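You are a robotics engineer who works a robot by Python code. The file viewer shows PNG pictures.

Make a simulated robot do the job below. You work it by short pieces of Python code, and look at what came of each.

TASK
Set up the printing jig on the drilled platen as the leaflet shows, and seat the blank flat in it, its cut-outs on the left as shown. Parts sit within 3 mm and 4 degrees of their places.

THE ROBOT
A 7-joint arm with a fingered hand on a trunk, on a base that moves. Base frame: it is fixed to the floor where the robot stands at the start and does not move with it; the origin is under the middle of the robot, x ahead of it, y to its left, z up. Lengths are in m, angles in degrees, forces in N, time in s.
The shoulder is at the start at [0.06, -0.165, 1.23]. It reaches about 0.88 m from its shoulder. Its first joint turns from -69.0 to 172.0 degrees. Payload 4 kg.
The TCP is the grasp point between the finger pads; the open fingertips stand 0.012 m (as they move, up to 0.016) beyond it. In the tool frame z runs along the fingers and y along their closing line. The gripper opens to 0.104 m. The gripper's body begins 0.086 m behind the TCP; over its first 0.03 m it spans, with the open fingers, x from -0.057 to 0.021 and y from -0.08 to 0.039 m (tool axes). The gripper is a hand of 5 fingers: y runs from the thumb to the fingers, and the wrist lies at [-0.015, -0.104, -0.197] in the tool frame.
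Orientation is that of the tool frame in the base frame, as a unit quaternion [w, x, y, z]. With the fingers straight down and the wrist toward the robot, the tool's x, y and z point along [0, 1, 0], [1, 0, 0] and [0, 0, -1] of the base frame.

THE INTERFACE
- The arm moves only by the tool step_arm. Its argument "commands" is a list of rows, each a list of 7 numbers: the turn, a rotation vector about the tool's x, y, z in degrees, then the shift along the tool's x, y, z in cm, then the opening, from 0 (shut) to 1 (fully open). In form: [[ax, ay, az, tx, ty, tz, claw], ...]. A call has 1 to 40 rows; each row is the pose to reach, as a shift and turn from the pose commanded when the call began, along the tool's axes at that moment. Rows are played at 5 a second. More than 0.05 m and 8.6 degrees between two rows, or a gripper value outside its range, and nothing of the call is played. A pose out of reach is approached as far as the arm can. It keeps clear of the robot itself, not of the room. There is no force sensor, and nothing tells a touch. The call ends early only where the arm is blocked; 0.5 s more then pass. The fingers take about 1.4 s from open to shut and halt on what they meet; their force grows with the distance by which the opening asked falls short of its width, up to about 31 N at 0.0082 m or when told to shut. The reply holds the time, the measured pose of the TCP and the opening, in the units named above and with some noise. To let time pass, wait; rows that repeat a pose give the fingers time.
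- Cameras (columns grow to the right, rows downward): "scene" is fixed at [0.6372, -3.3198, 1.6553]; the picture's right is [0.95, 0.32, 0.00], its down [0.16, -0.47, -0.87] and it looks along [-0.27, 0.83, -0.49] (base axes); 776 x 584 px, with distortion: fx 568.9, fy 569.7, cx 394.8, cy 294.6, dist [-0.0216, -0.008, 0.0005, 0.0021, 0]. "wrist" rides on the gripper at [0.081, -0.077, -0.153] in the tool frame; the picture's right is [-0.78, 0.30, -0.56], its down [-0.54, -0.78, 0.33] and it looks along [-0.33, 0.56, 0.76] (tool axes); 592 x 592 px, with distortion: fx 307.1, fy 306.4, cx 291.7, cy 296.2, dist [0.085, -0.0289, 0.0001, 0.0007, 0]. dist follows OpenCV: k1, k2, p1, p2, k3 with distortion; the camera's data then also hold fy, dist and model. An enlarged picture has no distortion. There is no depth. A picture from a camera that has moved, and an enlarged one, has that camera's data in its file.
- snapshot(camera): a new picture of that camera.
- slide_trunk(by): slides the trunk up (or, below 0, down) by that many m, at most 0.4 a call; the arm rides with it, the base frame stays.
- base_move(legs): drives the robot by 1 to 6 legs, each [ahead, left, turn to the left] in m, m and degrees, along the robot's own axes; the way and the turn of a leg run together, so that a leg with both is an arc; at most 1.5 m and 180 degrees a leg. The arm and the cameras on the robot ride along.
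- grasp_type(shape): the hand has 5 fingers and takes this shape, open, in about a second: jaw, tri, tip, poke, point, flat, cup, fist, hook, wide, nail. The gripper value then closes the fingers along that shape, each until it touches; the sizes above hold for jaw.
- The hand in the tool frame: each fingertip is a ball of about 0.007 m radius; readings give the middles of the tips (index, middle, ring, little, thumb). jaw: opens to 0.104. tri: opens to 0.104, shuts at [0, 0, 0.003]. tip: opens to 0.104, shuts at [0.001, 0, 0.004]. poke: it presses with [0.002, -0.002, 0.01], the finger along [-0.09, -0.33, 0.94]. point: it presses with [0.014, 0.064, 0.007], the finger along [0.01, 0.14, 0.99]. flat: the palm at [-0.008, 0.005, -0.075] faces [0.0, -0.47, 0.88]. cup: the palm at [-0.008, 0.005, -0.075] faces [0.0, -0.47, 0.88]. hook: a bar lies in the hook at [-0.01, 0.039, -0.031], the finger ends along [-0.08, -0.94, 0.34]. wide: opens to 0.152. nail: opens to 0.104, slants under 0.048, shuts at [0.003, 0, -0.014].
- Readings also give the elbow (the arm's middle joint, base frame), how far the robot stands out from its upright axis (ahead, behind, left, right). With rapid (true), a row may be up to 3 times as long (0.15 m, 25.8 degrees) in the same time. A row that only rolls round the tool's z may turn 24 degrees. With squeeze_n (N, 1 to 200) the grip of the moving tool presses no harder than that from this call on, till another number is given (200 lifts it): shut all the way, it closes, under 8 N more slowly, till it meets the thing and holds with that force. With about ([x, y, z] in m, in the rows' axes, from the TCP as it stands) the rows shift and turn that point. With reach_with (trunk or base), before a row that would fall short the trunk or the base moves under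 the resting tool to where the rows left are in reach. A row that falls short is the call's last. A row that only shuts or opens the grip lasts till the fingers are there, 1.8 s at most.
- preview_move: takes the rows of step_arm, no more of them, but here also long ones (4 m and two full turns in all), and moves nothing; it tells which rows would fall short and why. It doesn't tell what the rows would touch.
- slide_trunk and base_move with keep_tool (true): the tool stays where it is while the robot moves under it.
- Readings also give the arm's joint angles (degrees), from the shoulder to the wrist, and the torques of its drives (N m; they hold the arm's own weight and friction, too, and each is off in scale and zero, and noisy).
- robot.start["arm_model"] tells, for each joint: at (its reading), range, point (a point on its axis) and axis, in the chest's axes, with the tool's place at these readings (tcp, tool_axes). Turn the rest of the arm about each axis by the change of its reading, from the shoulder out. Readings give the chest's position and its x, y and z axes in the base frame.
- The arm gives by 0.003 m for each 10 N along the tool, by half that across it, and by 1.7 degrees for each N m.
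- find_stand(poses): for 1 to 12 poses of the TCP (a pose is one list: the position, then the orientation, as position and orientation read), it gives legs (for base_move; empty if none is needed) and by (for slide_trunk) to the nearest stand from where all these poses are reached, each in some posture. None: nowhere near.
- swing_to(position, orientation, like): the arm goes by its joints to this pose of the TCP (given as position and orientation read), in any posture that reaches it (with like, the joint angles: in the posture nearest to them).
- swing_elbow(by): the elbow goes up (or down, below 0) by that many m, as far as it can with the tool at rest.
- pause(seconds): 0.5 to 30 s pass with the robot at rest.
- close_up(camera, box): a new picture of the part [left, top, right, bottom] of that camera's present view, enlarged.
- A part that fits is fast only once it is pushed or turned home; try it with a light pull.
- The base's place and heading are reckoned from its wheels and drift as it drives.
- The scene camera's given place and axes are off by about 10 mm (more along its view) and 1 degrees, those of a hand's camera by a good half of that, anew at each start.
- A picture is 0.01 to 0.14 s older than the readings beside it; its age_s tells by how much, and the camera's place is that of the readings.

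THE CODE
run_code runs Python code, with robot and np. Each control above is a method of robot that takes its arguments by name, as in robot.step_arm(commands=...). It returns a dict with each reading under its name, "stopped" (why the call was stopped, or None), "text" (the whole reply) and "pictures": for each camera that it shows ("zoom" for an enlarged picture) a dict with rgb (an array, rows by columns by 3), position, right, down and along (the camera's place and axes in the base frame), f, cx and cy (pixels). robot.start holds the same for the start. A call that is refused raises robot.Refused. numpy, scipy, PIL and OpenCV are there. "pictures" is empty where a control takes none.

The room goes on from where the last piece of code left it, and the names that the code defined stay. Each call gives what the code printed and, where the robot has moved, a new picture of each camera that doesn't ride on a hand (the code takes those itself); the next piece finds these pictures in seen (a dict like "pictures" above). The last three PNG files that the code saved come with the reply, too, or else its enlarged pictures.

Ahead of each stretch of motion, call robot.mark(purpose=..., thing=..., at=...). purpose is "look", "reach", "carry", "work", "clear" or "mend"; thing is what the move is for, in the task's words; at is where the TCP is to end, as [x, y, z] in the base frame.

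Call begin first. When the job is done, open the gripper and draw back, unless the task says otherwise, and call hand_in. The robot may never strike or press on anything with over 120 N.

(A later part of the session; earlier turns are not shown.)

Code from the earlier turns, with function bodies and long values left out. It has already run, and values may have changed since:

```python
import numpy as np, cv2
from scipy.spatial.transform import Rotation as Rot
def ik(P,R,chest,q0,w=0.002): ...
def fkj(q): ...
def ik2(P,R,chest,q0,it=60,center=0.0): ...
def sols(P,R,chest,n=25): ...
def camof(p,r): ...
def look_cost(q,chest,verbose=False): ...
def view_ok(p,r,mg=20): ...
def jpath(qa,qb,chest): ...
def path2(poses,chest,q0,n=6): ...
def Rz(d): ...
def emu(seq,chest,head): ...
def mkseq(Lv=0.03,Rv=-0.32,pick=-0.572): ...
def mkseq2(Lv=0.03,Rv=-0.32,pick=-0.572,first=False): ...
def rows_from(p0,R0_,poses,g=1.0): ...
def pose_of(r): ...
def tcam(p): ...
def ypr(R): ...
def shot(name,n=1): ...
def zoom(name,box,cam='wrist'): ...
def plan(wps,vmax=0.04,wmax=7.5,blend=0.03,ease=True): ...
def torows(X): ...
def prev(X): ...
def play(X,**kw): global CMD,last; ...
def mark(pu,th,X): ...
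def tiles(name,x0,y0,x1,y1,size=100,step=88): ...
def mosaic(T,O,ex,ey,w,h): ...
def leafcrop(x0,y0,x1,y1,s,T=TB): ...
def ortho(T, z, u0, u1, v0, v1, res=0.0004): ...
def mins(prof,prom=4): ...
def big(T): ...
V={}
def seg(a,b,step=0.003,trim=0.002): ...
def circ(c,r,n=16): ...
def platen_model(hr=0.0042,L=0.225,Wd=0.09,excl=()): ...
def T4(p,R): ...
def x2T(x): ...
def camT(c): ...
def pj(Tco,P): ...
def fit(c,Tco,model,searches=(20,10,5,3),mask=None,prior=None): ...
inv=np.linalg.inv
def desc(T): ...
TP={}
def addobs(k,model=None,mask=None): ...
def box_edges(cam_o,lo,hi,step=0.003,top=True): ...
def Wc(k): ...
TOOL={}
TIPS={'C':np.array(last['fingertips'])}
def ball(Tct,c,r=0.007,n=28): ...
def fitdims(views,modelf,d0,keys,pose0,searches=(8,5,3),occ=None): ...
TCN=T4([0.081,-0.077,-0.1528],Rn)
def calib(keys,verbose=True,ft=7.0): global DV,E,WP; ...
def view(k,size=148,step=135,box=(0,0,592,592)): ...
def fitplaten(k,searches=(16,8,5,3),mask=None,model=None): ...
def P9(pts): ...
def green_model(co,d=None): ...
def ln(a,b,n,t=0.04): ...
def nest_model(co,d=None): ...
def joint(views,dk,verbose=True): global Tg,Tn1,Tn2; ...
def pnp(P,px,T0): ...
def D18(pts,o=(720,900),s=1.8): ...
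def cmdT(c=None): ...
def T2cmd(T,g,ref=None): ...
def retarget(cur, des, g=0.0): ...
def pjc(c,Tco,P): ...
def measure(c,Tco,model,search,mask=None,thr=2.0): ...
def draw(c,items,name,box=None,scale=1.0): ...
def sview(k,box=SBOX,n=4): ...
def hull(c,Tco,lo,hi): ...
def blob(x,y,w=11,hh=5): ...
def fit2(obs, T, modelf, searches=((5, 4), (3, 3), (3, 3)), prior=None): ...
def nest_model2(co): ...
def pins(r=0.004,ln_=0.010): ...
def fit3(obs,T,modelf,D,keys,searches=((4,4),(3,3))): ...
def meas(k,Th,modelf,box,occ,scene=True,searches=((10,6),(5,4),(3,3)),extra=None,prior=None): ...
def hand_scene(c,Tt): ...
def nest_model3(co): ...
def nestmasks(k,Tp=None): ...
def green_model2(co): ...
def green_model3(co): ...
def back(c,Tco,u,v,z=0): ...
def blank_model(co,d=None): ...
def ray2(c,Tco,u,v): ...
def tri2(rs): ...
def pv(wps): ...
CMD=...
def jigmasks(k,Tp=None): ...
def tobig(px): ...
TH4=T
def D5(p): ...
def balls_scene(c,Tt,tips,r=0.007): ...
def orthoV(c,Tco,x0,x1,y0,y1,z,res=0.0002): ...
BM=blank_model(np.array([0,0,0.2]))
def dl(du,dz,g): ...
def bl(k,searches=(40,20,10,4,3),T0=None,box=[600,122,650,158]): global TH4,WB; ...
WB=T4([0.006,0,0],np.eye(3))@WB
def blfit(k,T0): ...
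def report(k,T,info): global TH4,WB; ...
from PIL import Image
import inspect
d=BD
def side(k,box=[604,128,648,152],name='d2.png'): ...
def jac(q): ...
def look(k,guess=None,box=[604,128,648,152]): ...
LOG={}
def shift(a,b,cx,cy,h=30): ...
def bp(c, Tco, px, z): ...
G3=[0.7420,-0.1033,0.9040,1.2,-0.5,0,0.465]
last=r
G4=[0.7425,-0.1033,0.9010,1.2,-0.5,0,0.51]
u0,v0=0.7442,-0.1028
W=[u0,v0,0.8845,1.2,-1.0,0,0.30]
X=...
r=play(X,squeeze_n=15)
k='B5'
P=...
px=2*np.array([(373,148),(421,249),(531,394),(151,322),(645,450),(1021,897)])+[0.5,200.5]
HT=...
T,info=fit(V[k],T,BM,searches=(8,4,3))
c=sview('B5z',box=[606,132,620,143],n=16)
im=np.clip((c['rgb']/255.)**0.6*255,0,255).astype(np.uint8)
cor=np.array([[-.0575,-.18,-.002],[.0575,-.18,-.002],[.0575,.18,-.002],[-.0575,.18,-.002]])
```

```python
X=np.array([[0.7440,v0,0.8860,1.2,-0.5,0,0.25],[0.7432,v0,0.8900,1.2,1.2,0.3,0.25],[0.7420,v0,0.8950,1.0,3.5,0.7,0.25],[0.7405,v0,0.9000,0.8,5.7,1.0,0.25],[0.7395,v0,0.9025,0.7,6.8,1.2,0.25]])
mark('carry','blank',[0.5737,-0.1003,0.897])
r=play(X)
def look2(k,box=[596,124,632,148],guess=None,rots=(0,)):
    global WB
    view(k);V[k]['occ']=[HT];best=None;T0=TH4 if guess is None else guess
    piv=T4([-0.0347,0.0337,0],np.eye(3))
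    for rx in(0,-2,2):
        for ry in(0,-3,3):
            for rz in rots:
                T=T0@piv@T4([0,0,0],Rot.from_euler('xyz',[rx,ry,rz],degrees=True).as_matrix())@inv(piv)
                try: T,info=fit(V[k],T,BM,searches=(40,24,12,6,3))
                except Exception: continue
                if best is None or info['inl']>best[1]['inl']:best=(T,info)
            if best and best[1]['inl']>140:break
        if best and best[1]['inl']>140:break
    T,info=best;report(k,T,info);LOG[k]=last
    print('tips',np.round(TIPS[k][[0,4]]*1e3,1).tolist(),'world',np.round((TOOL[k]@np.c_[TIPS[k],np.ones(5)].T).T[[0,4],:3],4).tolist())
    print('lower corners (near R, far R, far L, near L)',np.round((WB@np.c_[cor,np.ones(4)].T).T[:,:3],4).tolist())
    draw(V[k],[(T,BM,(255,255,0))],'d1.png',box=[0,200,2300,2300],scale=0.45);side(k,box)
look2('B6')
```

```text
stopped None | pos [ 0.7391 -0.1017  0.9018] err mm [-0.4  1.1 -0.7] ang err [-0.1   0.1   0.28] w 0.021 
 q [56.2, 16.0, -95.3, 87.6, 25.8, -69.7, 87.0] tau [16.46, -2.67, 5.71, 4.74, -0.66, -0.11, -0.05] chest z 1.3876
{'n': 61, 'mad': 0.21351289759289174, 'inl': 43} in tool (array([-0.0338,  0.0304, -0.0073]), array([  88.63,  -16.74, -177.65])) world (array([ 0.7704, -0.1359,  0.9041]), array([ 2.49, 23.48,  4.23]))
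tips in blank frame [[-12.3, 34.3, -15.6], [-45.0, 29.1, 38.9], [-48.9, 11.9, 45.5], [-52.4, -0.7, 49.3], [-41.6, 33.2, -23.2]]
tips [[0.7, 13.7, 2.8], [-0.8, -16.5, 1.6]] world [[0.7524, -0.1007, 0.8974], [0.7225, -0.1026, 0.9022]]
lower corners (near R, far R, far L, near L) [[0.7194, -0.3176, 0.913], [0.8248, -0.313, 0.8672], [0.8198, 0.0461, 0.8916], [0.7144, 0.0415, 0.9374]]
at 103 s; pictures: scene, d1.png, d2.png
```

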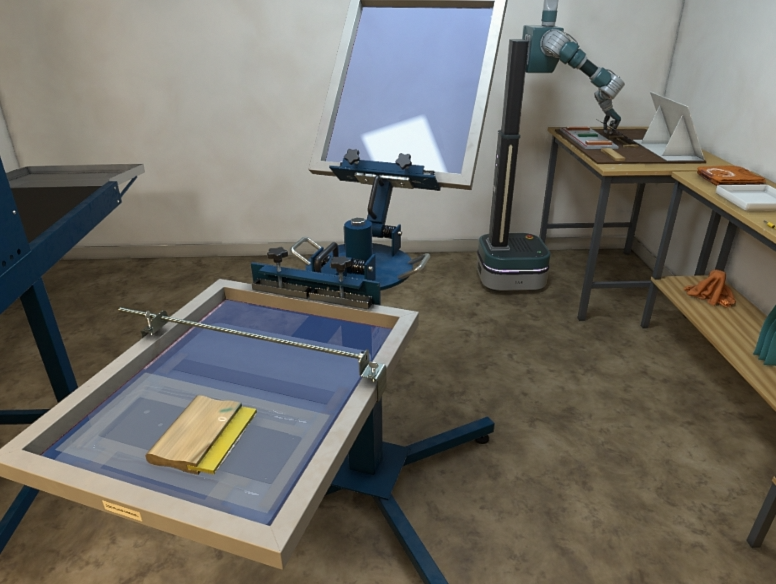

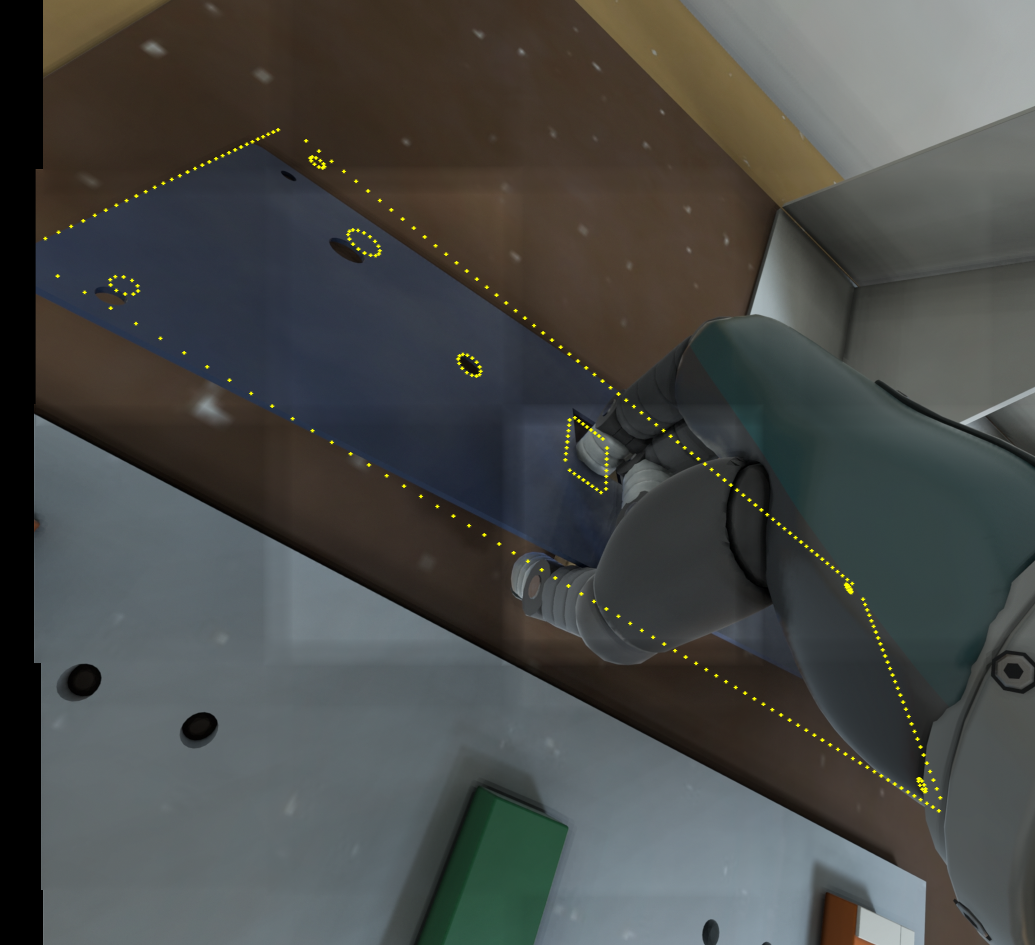

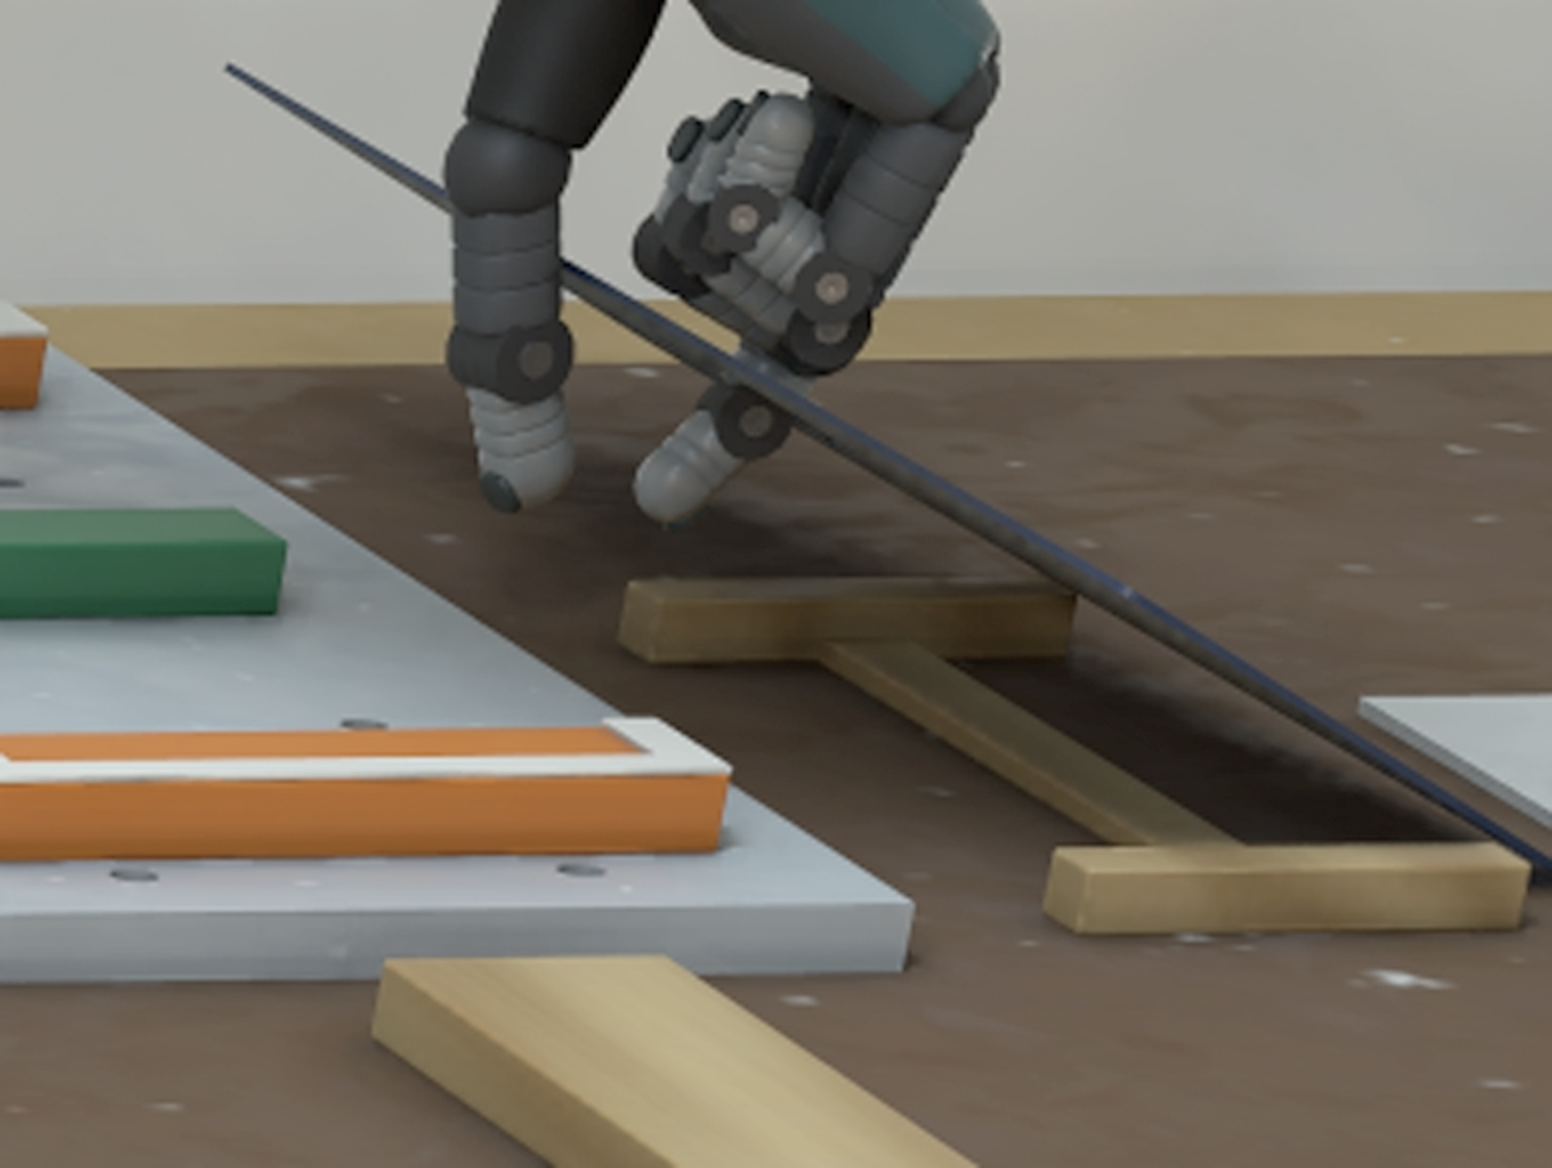

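```python
k='B6'
P=[(d['hx'],d['hy'],0),(d['ax'],d['ay'],0),(d['bx'],d['by'],0),(-d['hx'],d['hy'],0),(d['cx']+d['cw'],d['cy']+d['cl'],0)]
px=np.array([(289,176),(346,250),(469,366),(110,295),(574,409)])/0.45+[0.5,200.5]
T=pnp(P,px,TH4);print(desc(Wc(k)@T))
HT=np.array([[1270,1160],[1400,1000],[1560,900],[1720,900],[2400,1250],[2400,2400],[2080,2100],[2060,1960],[1820,1760],[1700,1520],[1400,1720],[1120,1620],[1100,1410],[1330,1440],[1360,1330],[1300,1260]],float)
V[k]['occ']=[HT]
T,info=fit(V[k],T,BM,searches=(8,4,3));report(k,T,info)
print('lower corners (near R, far R, far L, near L)',np.round((WB@np.c_[cor,np.ones(4)].T).T[:,:3],4).tolist())
draw(V[k],[(T,BM,(255,255,0))],'d1.png',box=[0,200,2100,2300],scale=0.5)
im=np.clip((V[k]['rgb']/255.)**0.6*255,0,255).astype(np.uint8);Image.fromarray(im[950:1700,1000:1600]).resize((960,1200),Image.BICUBIC).save('a.png')
side('B6b',box=[596,122,644,150])
```

```text
pnp rms 1.5149195203188157
(array([ 0.774 , -0.1354,  0.9115]), array([ 6.86, 29.35,  3.19]))
{'n': 131, 'mad': 0.10744208137829113, 'inl': 122} in tool (array([-0.0329,  0.0339, -0.0146]), array([  84.59,  -22.64, -179.36])) world (array([ 0.7747, -0.1351,  0.911 ]), array([ 6.99, 29.23,  3.16]))
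tips in blank frame [[-8.9, 35.1, -23.0], [-47.5, 29.4, 27.5], [-53.1, 12.1, 32.7], [-57.7, -0.4, 35.4], [-37.3, 36.3, -33.5]]
lower corners (near R, far R, far L, near L) [[0.741, -0.3202, 0.9287], [0.8406, -0.308, 0.8726], [0.8065, 0.05, 0.8899], [0.7069, 0.0378, 0.946]]
at 103 s; pictures: d1.png, a.png, d2.png
```

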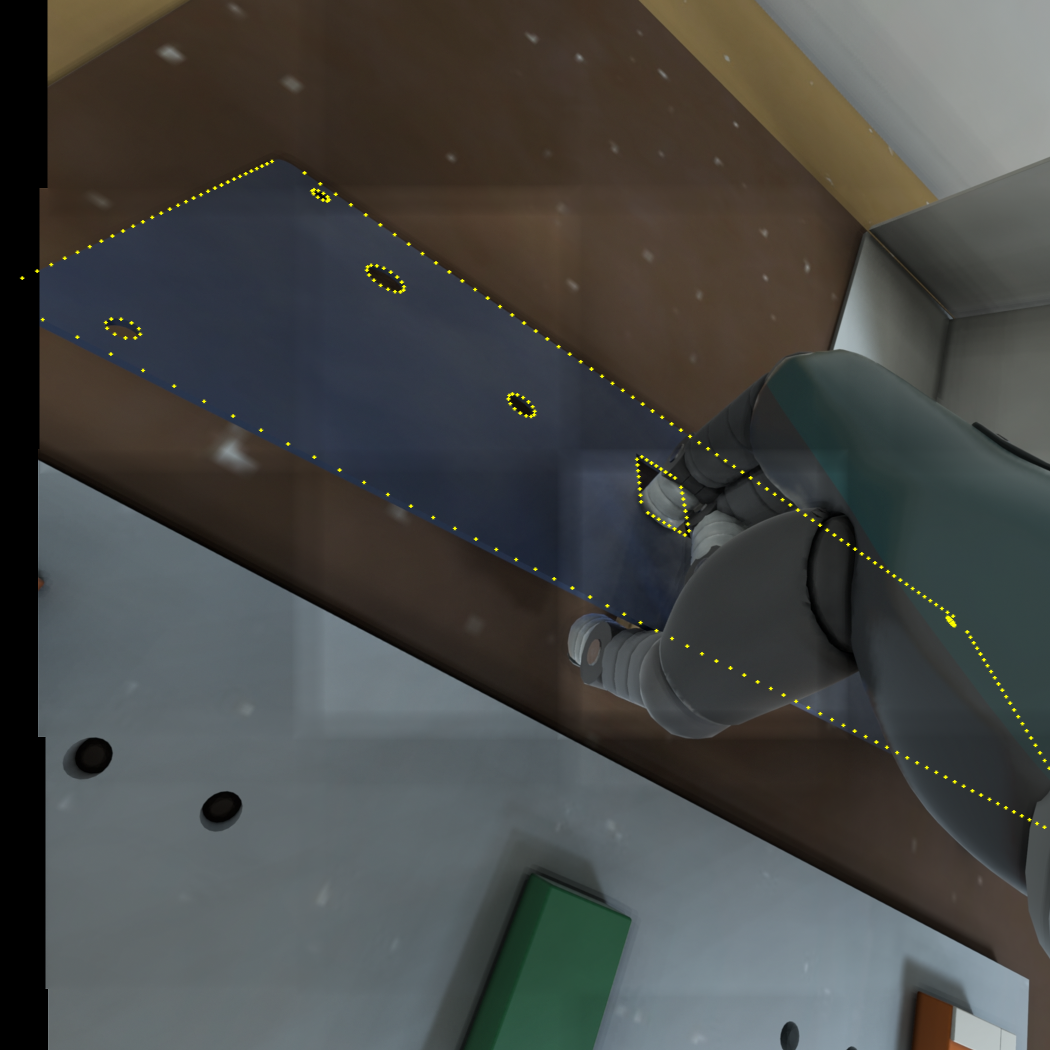

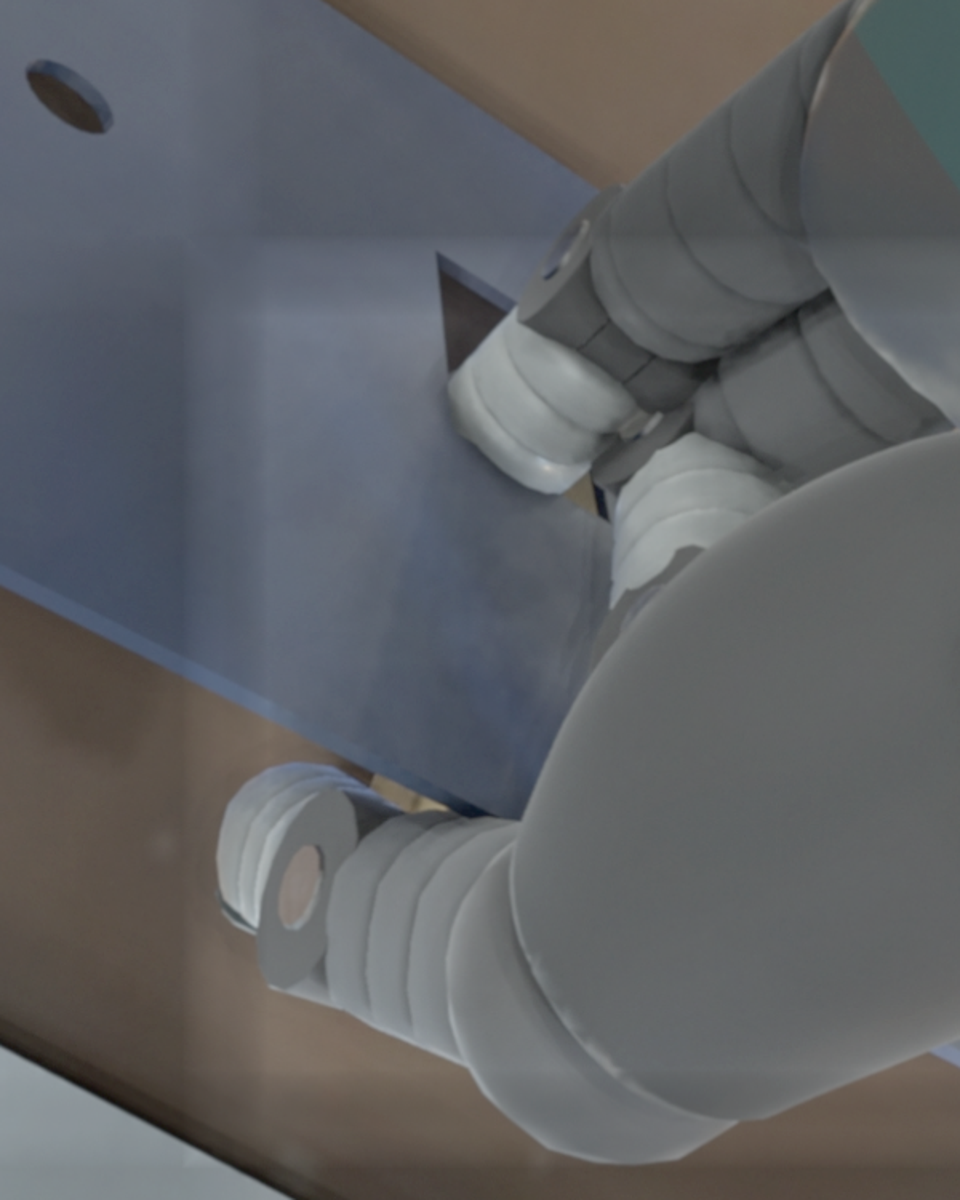

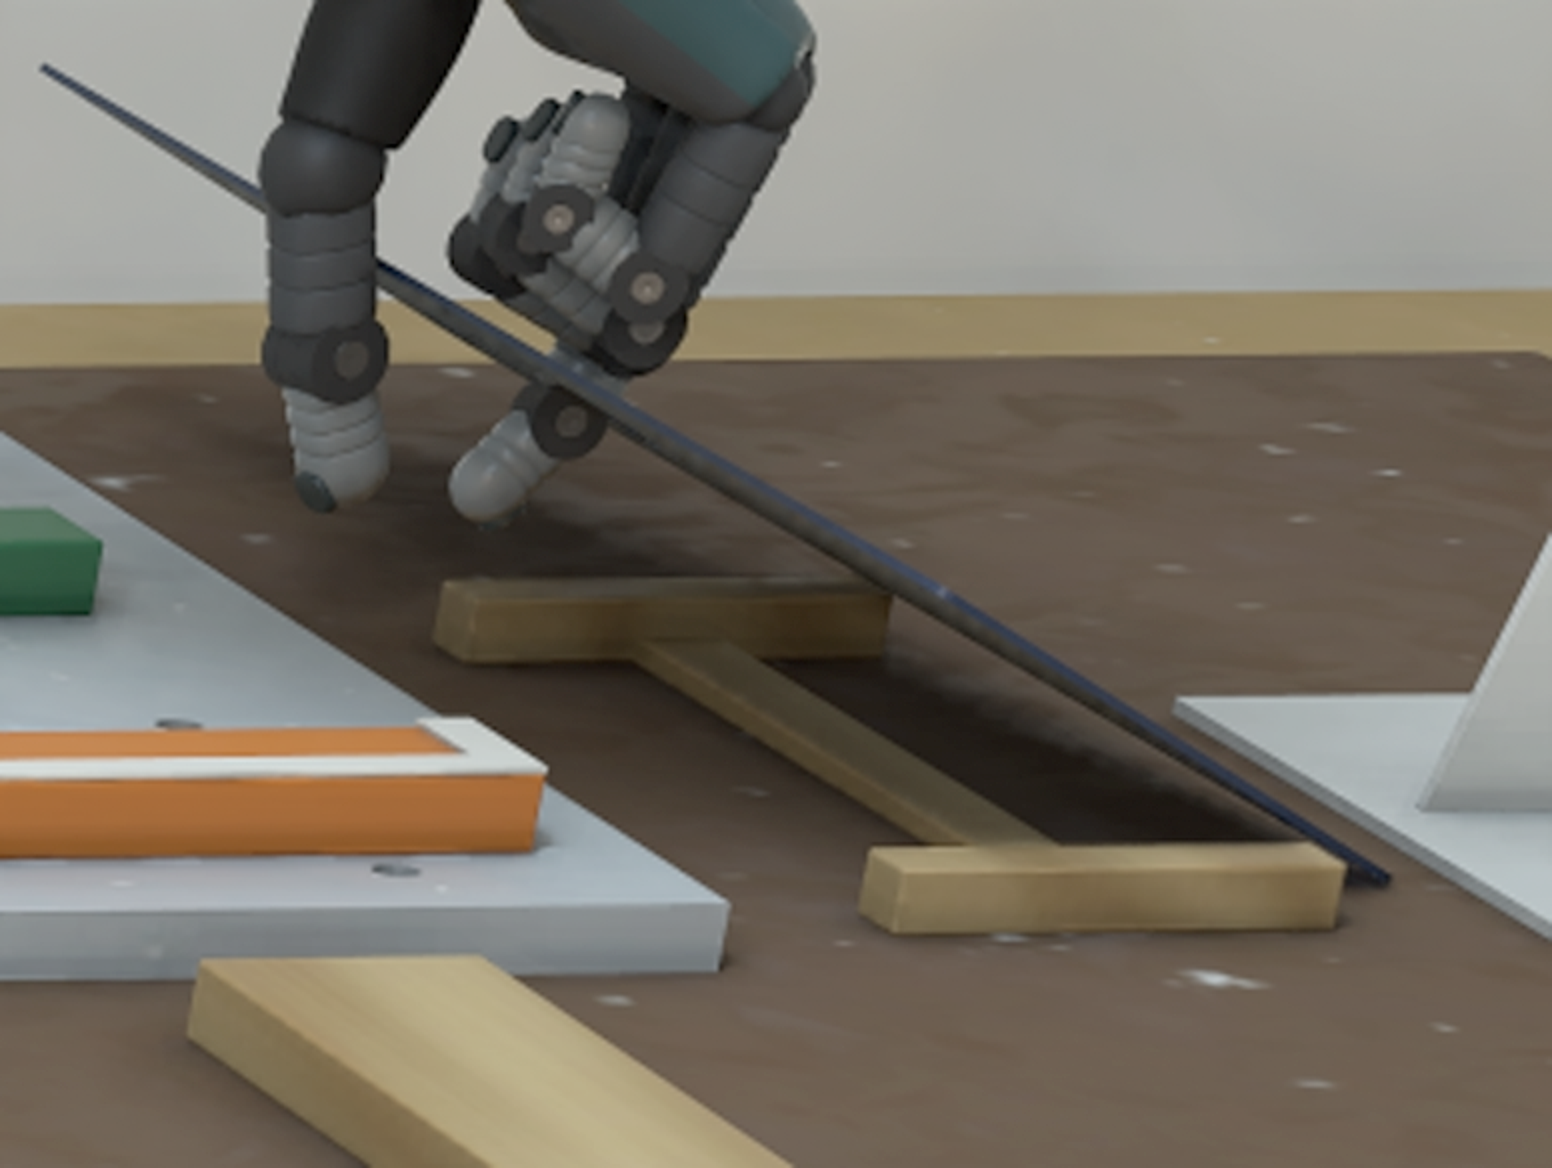

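```python
E2=[0.6700,-0.1018,0.9020,-2.5,6.8,1.2,0.25]
X=plan([E2],vmax=0.013);print(len(X))
r=play(X,squeeze_n=11)
look2('B7',box=[590,122,638,150],rots=(0,3,-3))
```

```text
7
stopped None | pos [ 0.6704 -0.1018  0.9002] err mm [ 0.4 -0.  -1.8] ang err [0.36 0.29 0.14] w 0.0271 
 q [51.8, 17.8, -96.9, 98.6, 19.8, -79.1, 95.7] tau [14.55, -2.63, 5.2, 4.6, -0.71, -0.07, -0.11] chest z 1.3901
{'n': 138, 'mad': 0.5046442282129467, 'inl': 98} in tool (array([-0.0293,  0.0424, -0.0073]), array([  75.61,   -8.88, -178.91])) world (array([ 0.712 , -0.1336,  0.9018]), array([12.81, 15.44,  4.24]))
tips in blank frame [[-13.2, 34.3, -14.8], [-46.5, 31.8, 37.3], [-53.7, 17.5, 44.9], [-59.1, 5.5, 49.4], [-52.3, 43.9, -19.8]]
tips [[0.4, 19.1, 4.6], [0.0, -21.5, 3.3]] world [[0.6888, -0.102, 0.8933], [0.6487, -0.1009, 0.8996]]
lower corners (near R, far R, far L, near L) [[0.6938, -0.3217, 0.9024], [0.8018, -0.2971, 0.8718], [0.7291, 0.0545, 0.8974], [0.6211, 0.03, 0.928]]
at 105 s; pictures: scene, d1.png, d2.png
```

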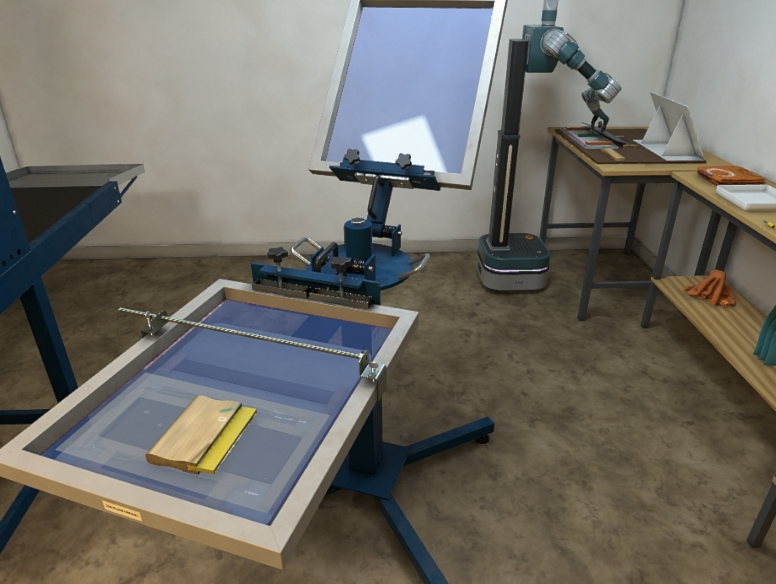

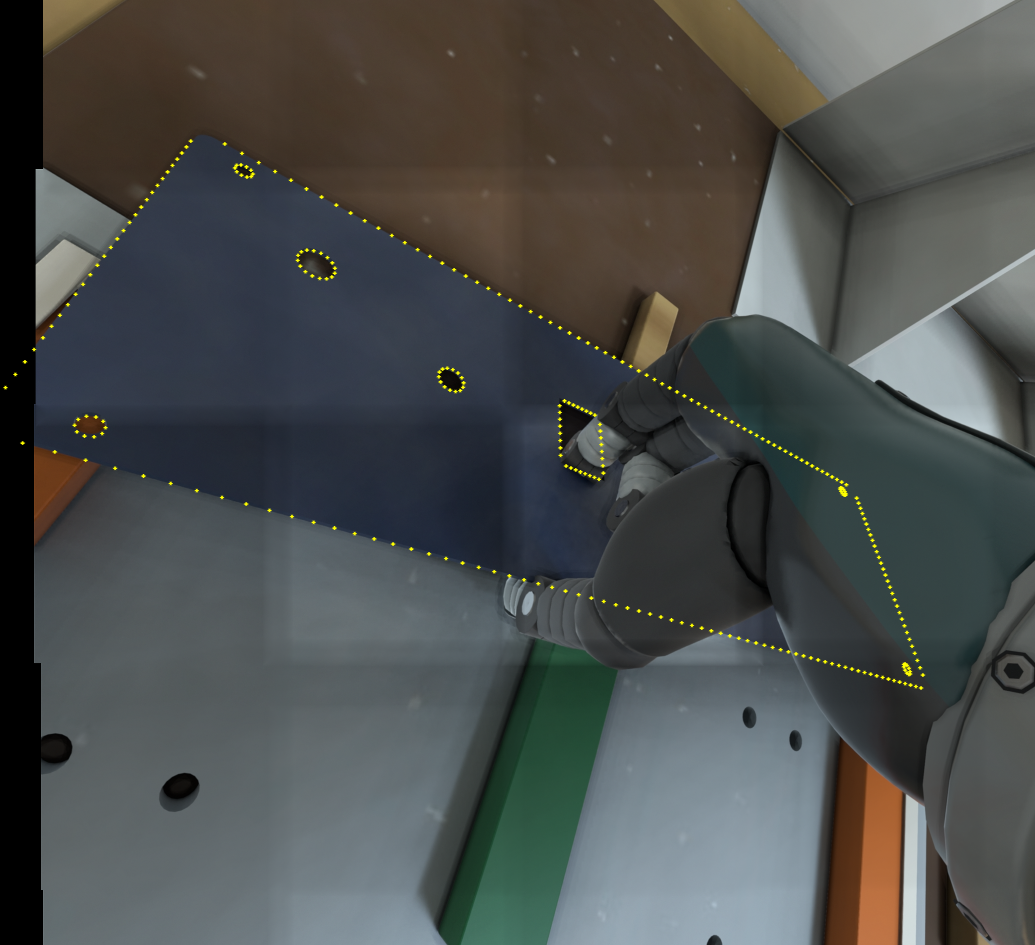

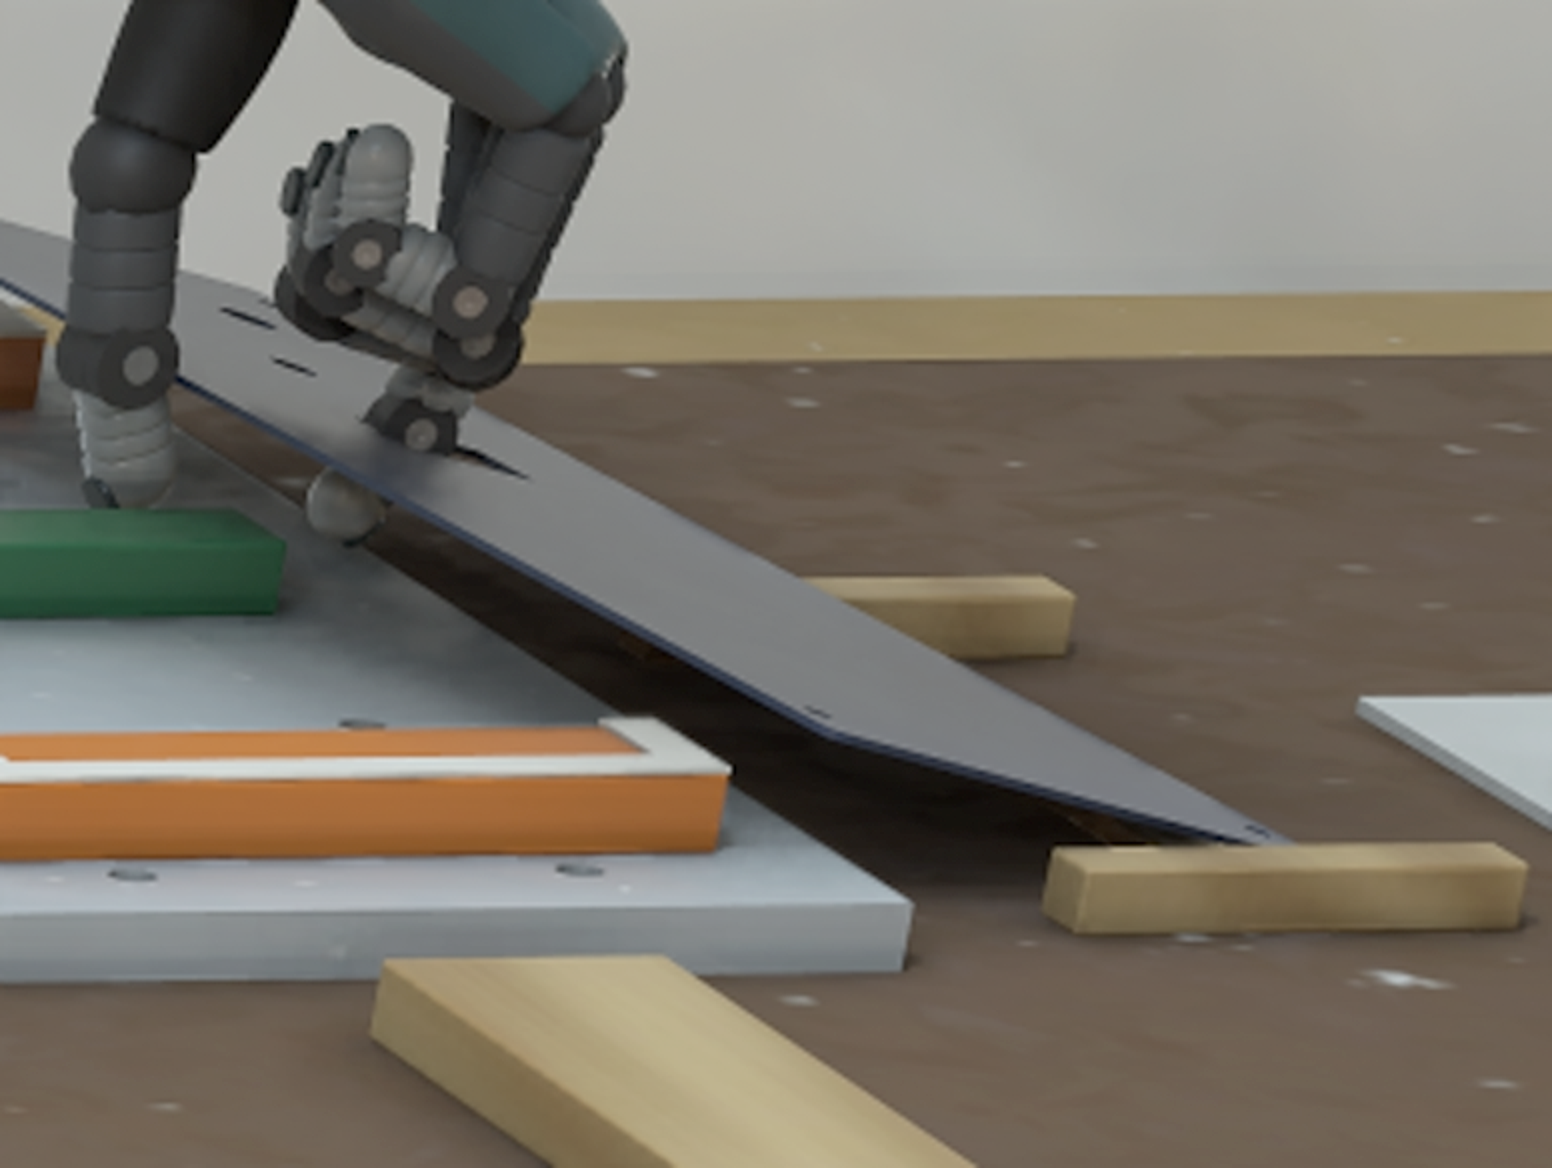

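```python
E3=[0.6220,-0.0975,0.9070,-12,6.8,1.2,0.25]
X=plan([[0.6620,-0.1005,0.9070,-5,6.8,1.2,0.25],E3],vmax=0.011,blend=0.004);print(len(X))
r=play(X)
look2('B8',box=[584,120,632,148],rots=(0,3,-3))
```

```text
6
stopped None | pos [ 0.6225 -0.0968  0.9076] err mm [0.5 0.7 0.6] ang err [-0.14  0.09  0.06] w 0.0249 
 q [47.4, 15.7, -96.7, 104.1, 16.2, -91.7, 107.0] tau [11.52, -3.67, 3.86, 5.48, -0.3, -0.17, -0.16] chest z 1.3887
{'n': 128, 'mad': 0.18648943731957734, 'inl': 101} in tool (array([-0.0296,  0.042 , -0.0097]), array([ 74.58, -18.83, 178.47])) world (array([ 0.6587, -0.1364,  0.9095]), array([ 4.49, 25.24,  2.04]))
tips in blank frame [[-8.7, 35.5, -17.1], [-50.7, 32.2, 30.1], [-59.3, 16.5, 34.5], [-64.4, 6.5, 38.4], [-45.0, 45.8, -27.8]]
tips [[0.4, 19.1, 4.6], [0.0, -20.1, 3.3]] world [[0.6406, -0.1001, 0.9008], [0.6027, -0.0924, 0.9067]]
lower corners (near R, far R, far L, near L) [[0.6173, -0.32, 0.9265], [0.721, -0.3118, 0.8774], [0.6983, 0.0473, 0.889], [0.5946, 0.0391, 0.938]]
at 107 s; pictures: scene, d1.png, d2.png
```

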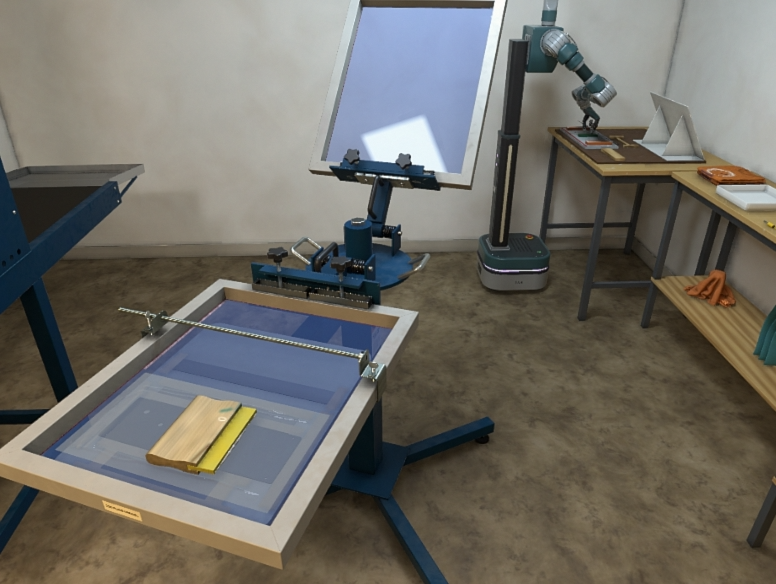

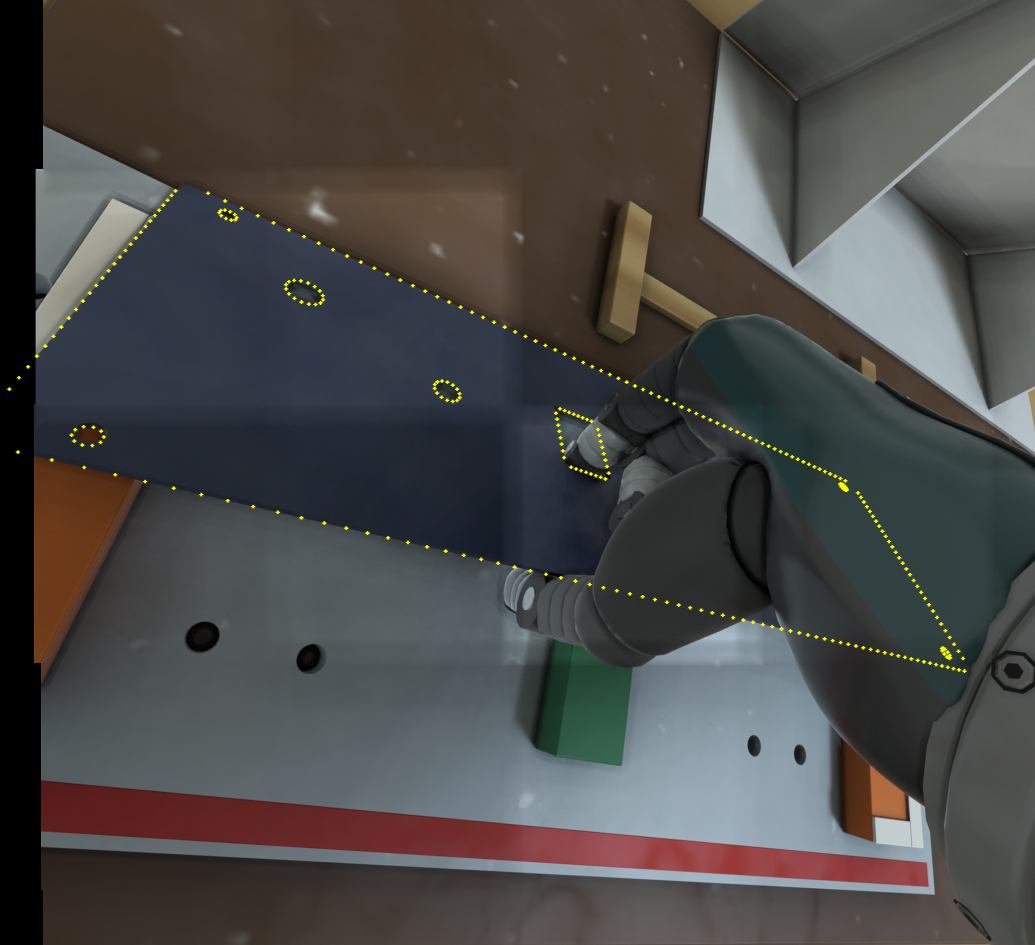

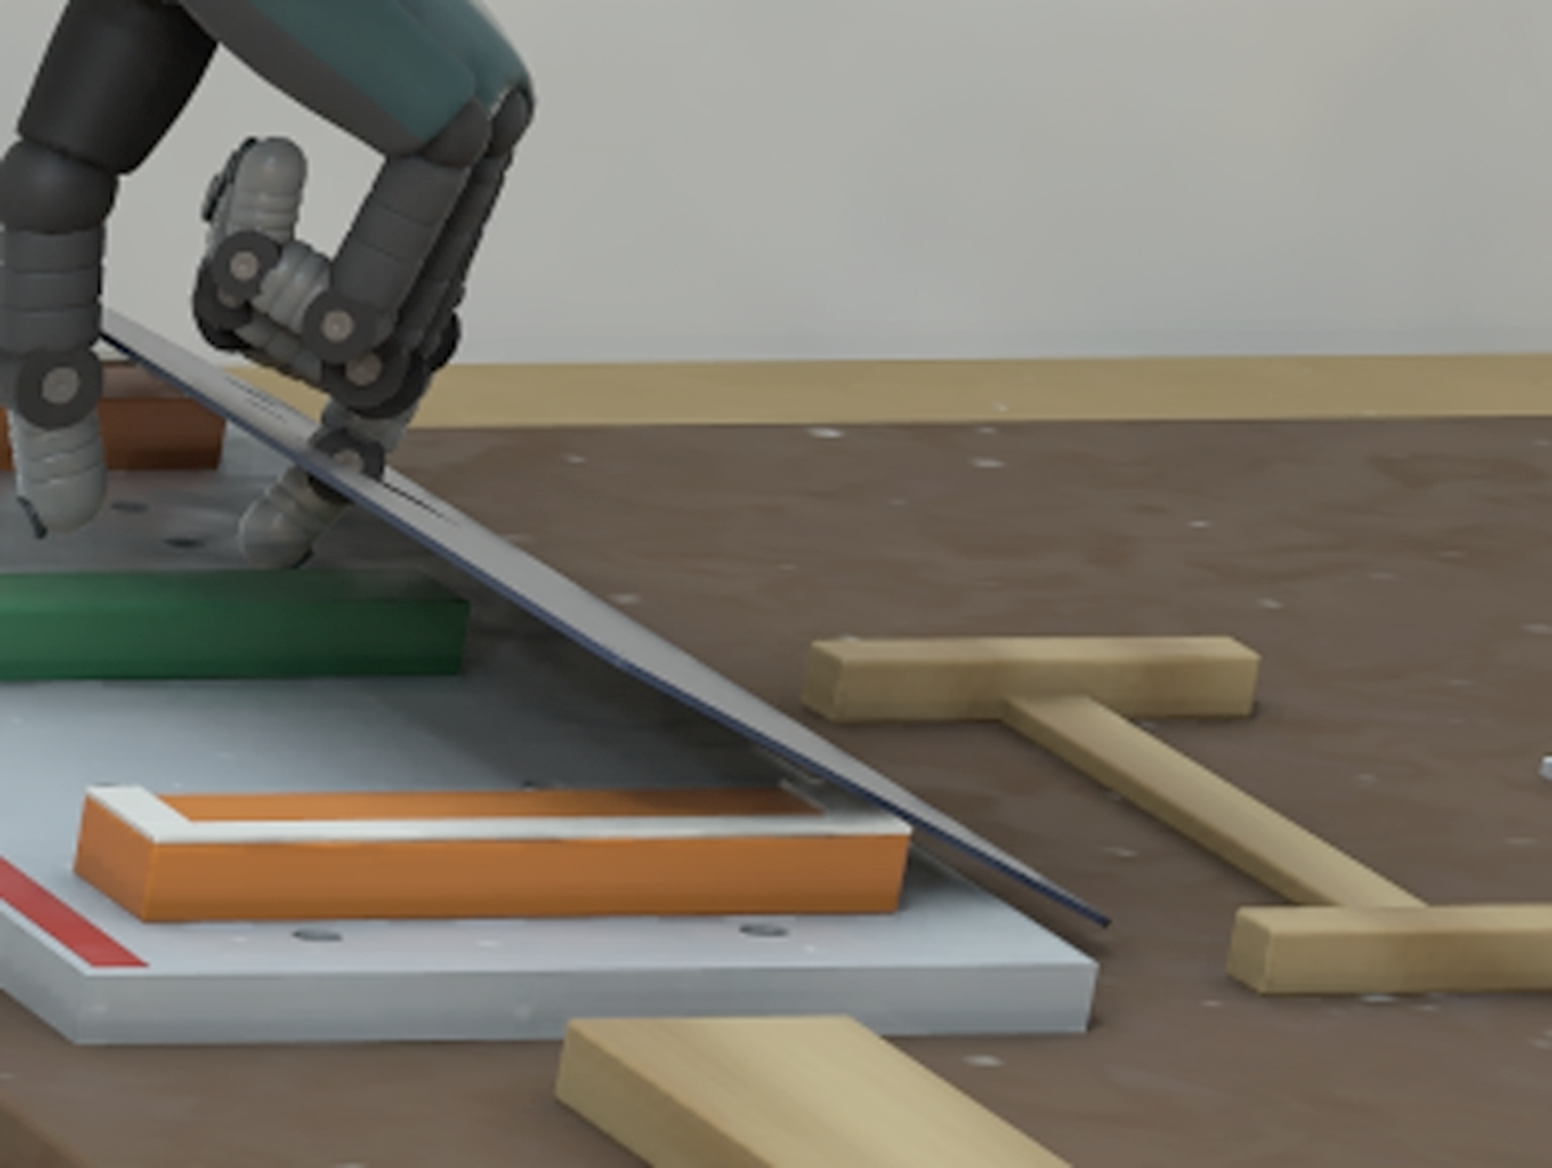

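```python
E4=[0.5760,-0.0957,0.9030,-10,5.0,1.0,0.25]
X=plan([E4],vmax=0.011);print(len(X))
r=play(X)
look2('B9',box=[576,118,624,146],rots=(0,3,-3))
def inplaten(k):
    Tp=fitplaten(k,mask=[hull(V[k],TH4,(-0.06,-0.183,-0.003),(0.06,0.183,0.001))]+jigmasks(k))
    Tb=inv(TP[k])@TH4;print('blank in platen frame',desc(Tb));print(' corners',np.round((Tb@np.c_[cor,np.ones(4)].T).T[:,:3]*1e3,1).tolist())
    Tt=inv(TP[k])@inv(TCN@E);print(' tool in platen',np.round(Tt[:3,3]*1e3,1),'tips',np.round((Tt@np.c_[TIPS[k],np.ones(5)].T).T[[0,4],:3]*1e3,1).tolist());return Tb
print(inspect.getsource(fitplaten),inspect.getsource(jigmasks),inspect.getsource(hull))
```

```text
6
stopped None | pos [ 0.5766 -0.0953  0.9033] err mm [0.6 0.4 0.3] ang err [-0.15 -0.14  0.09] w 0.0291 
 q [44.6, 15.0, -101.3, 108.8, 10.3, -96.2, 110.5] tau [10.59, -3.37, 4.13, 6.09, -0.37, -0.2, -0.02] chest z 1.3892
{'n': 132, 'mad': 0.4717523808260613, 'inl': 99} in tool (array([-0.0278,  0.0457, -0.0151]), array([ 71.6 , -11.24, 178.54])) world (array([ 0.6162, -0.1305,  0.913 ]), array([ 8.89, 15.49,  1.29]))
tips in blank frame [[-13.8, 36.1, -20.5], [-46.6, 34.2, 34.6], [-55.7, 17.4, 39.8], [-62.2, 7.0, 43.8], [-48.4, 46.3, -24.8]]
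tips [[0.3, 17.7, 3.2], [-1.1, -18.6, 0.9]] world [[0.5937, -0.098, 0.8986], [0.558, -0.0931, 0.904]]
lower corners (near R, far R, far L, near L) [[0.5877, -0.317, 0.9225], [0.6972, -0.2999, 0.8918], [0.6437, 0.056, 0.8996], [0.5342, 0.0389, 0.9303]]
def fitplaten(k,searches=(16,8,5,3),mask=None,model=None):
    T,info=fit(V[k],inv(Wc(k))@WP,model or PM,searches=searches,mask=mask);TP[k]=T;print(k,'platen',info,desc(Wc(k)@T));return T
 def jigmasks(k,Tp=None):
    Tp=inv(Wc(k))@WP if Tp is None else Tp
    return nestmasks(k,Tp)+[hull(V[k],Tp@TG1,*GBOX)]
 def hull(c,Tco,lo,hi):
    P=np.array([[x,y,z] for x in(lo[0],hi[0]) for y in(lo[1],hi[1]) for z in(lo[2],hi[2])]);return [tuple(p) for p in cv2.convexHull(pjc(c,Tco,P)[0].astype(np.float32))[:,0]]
at 109 s; pictures: scene, d1.png, d2.png
```

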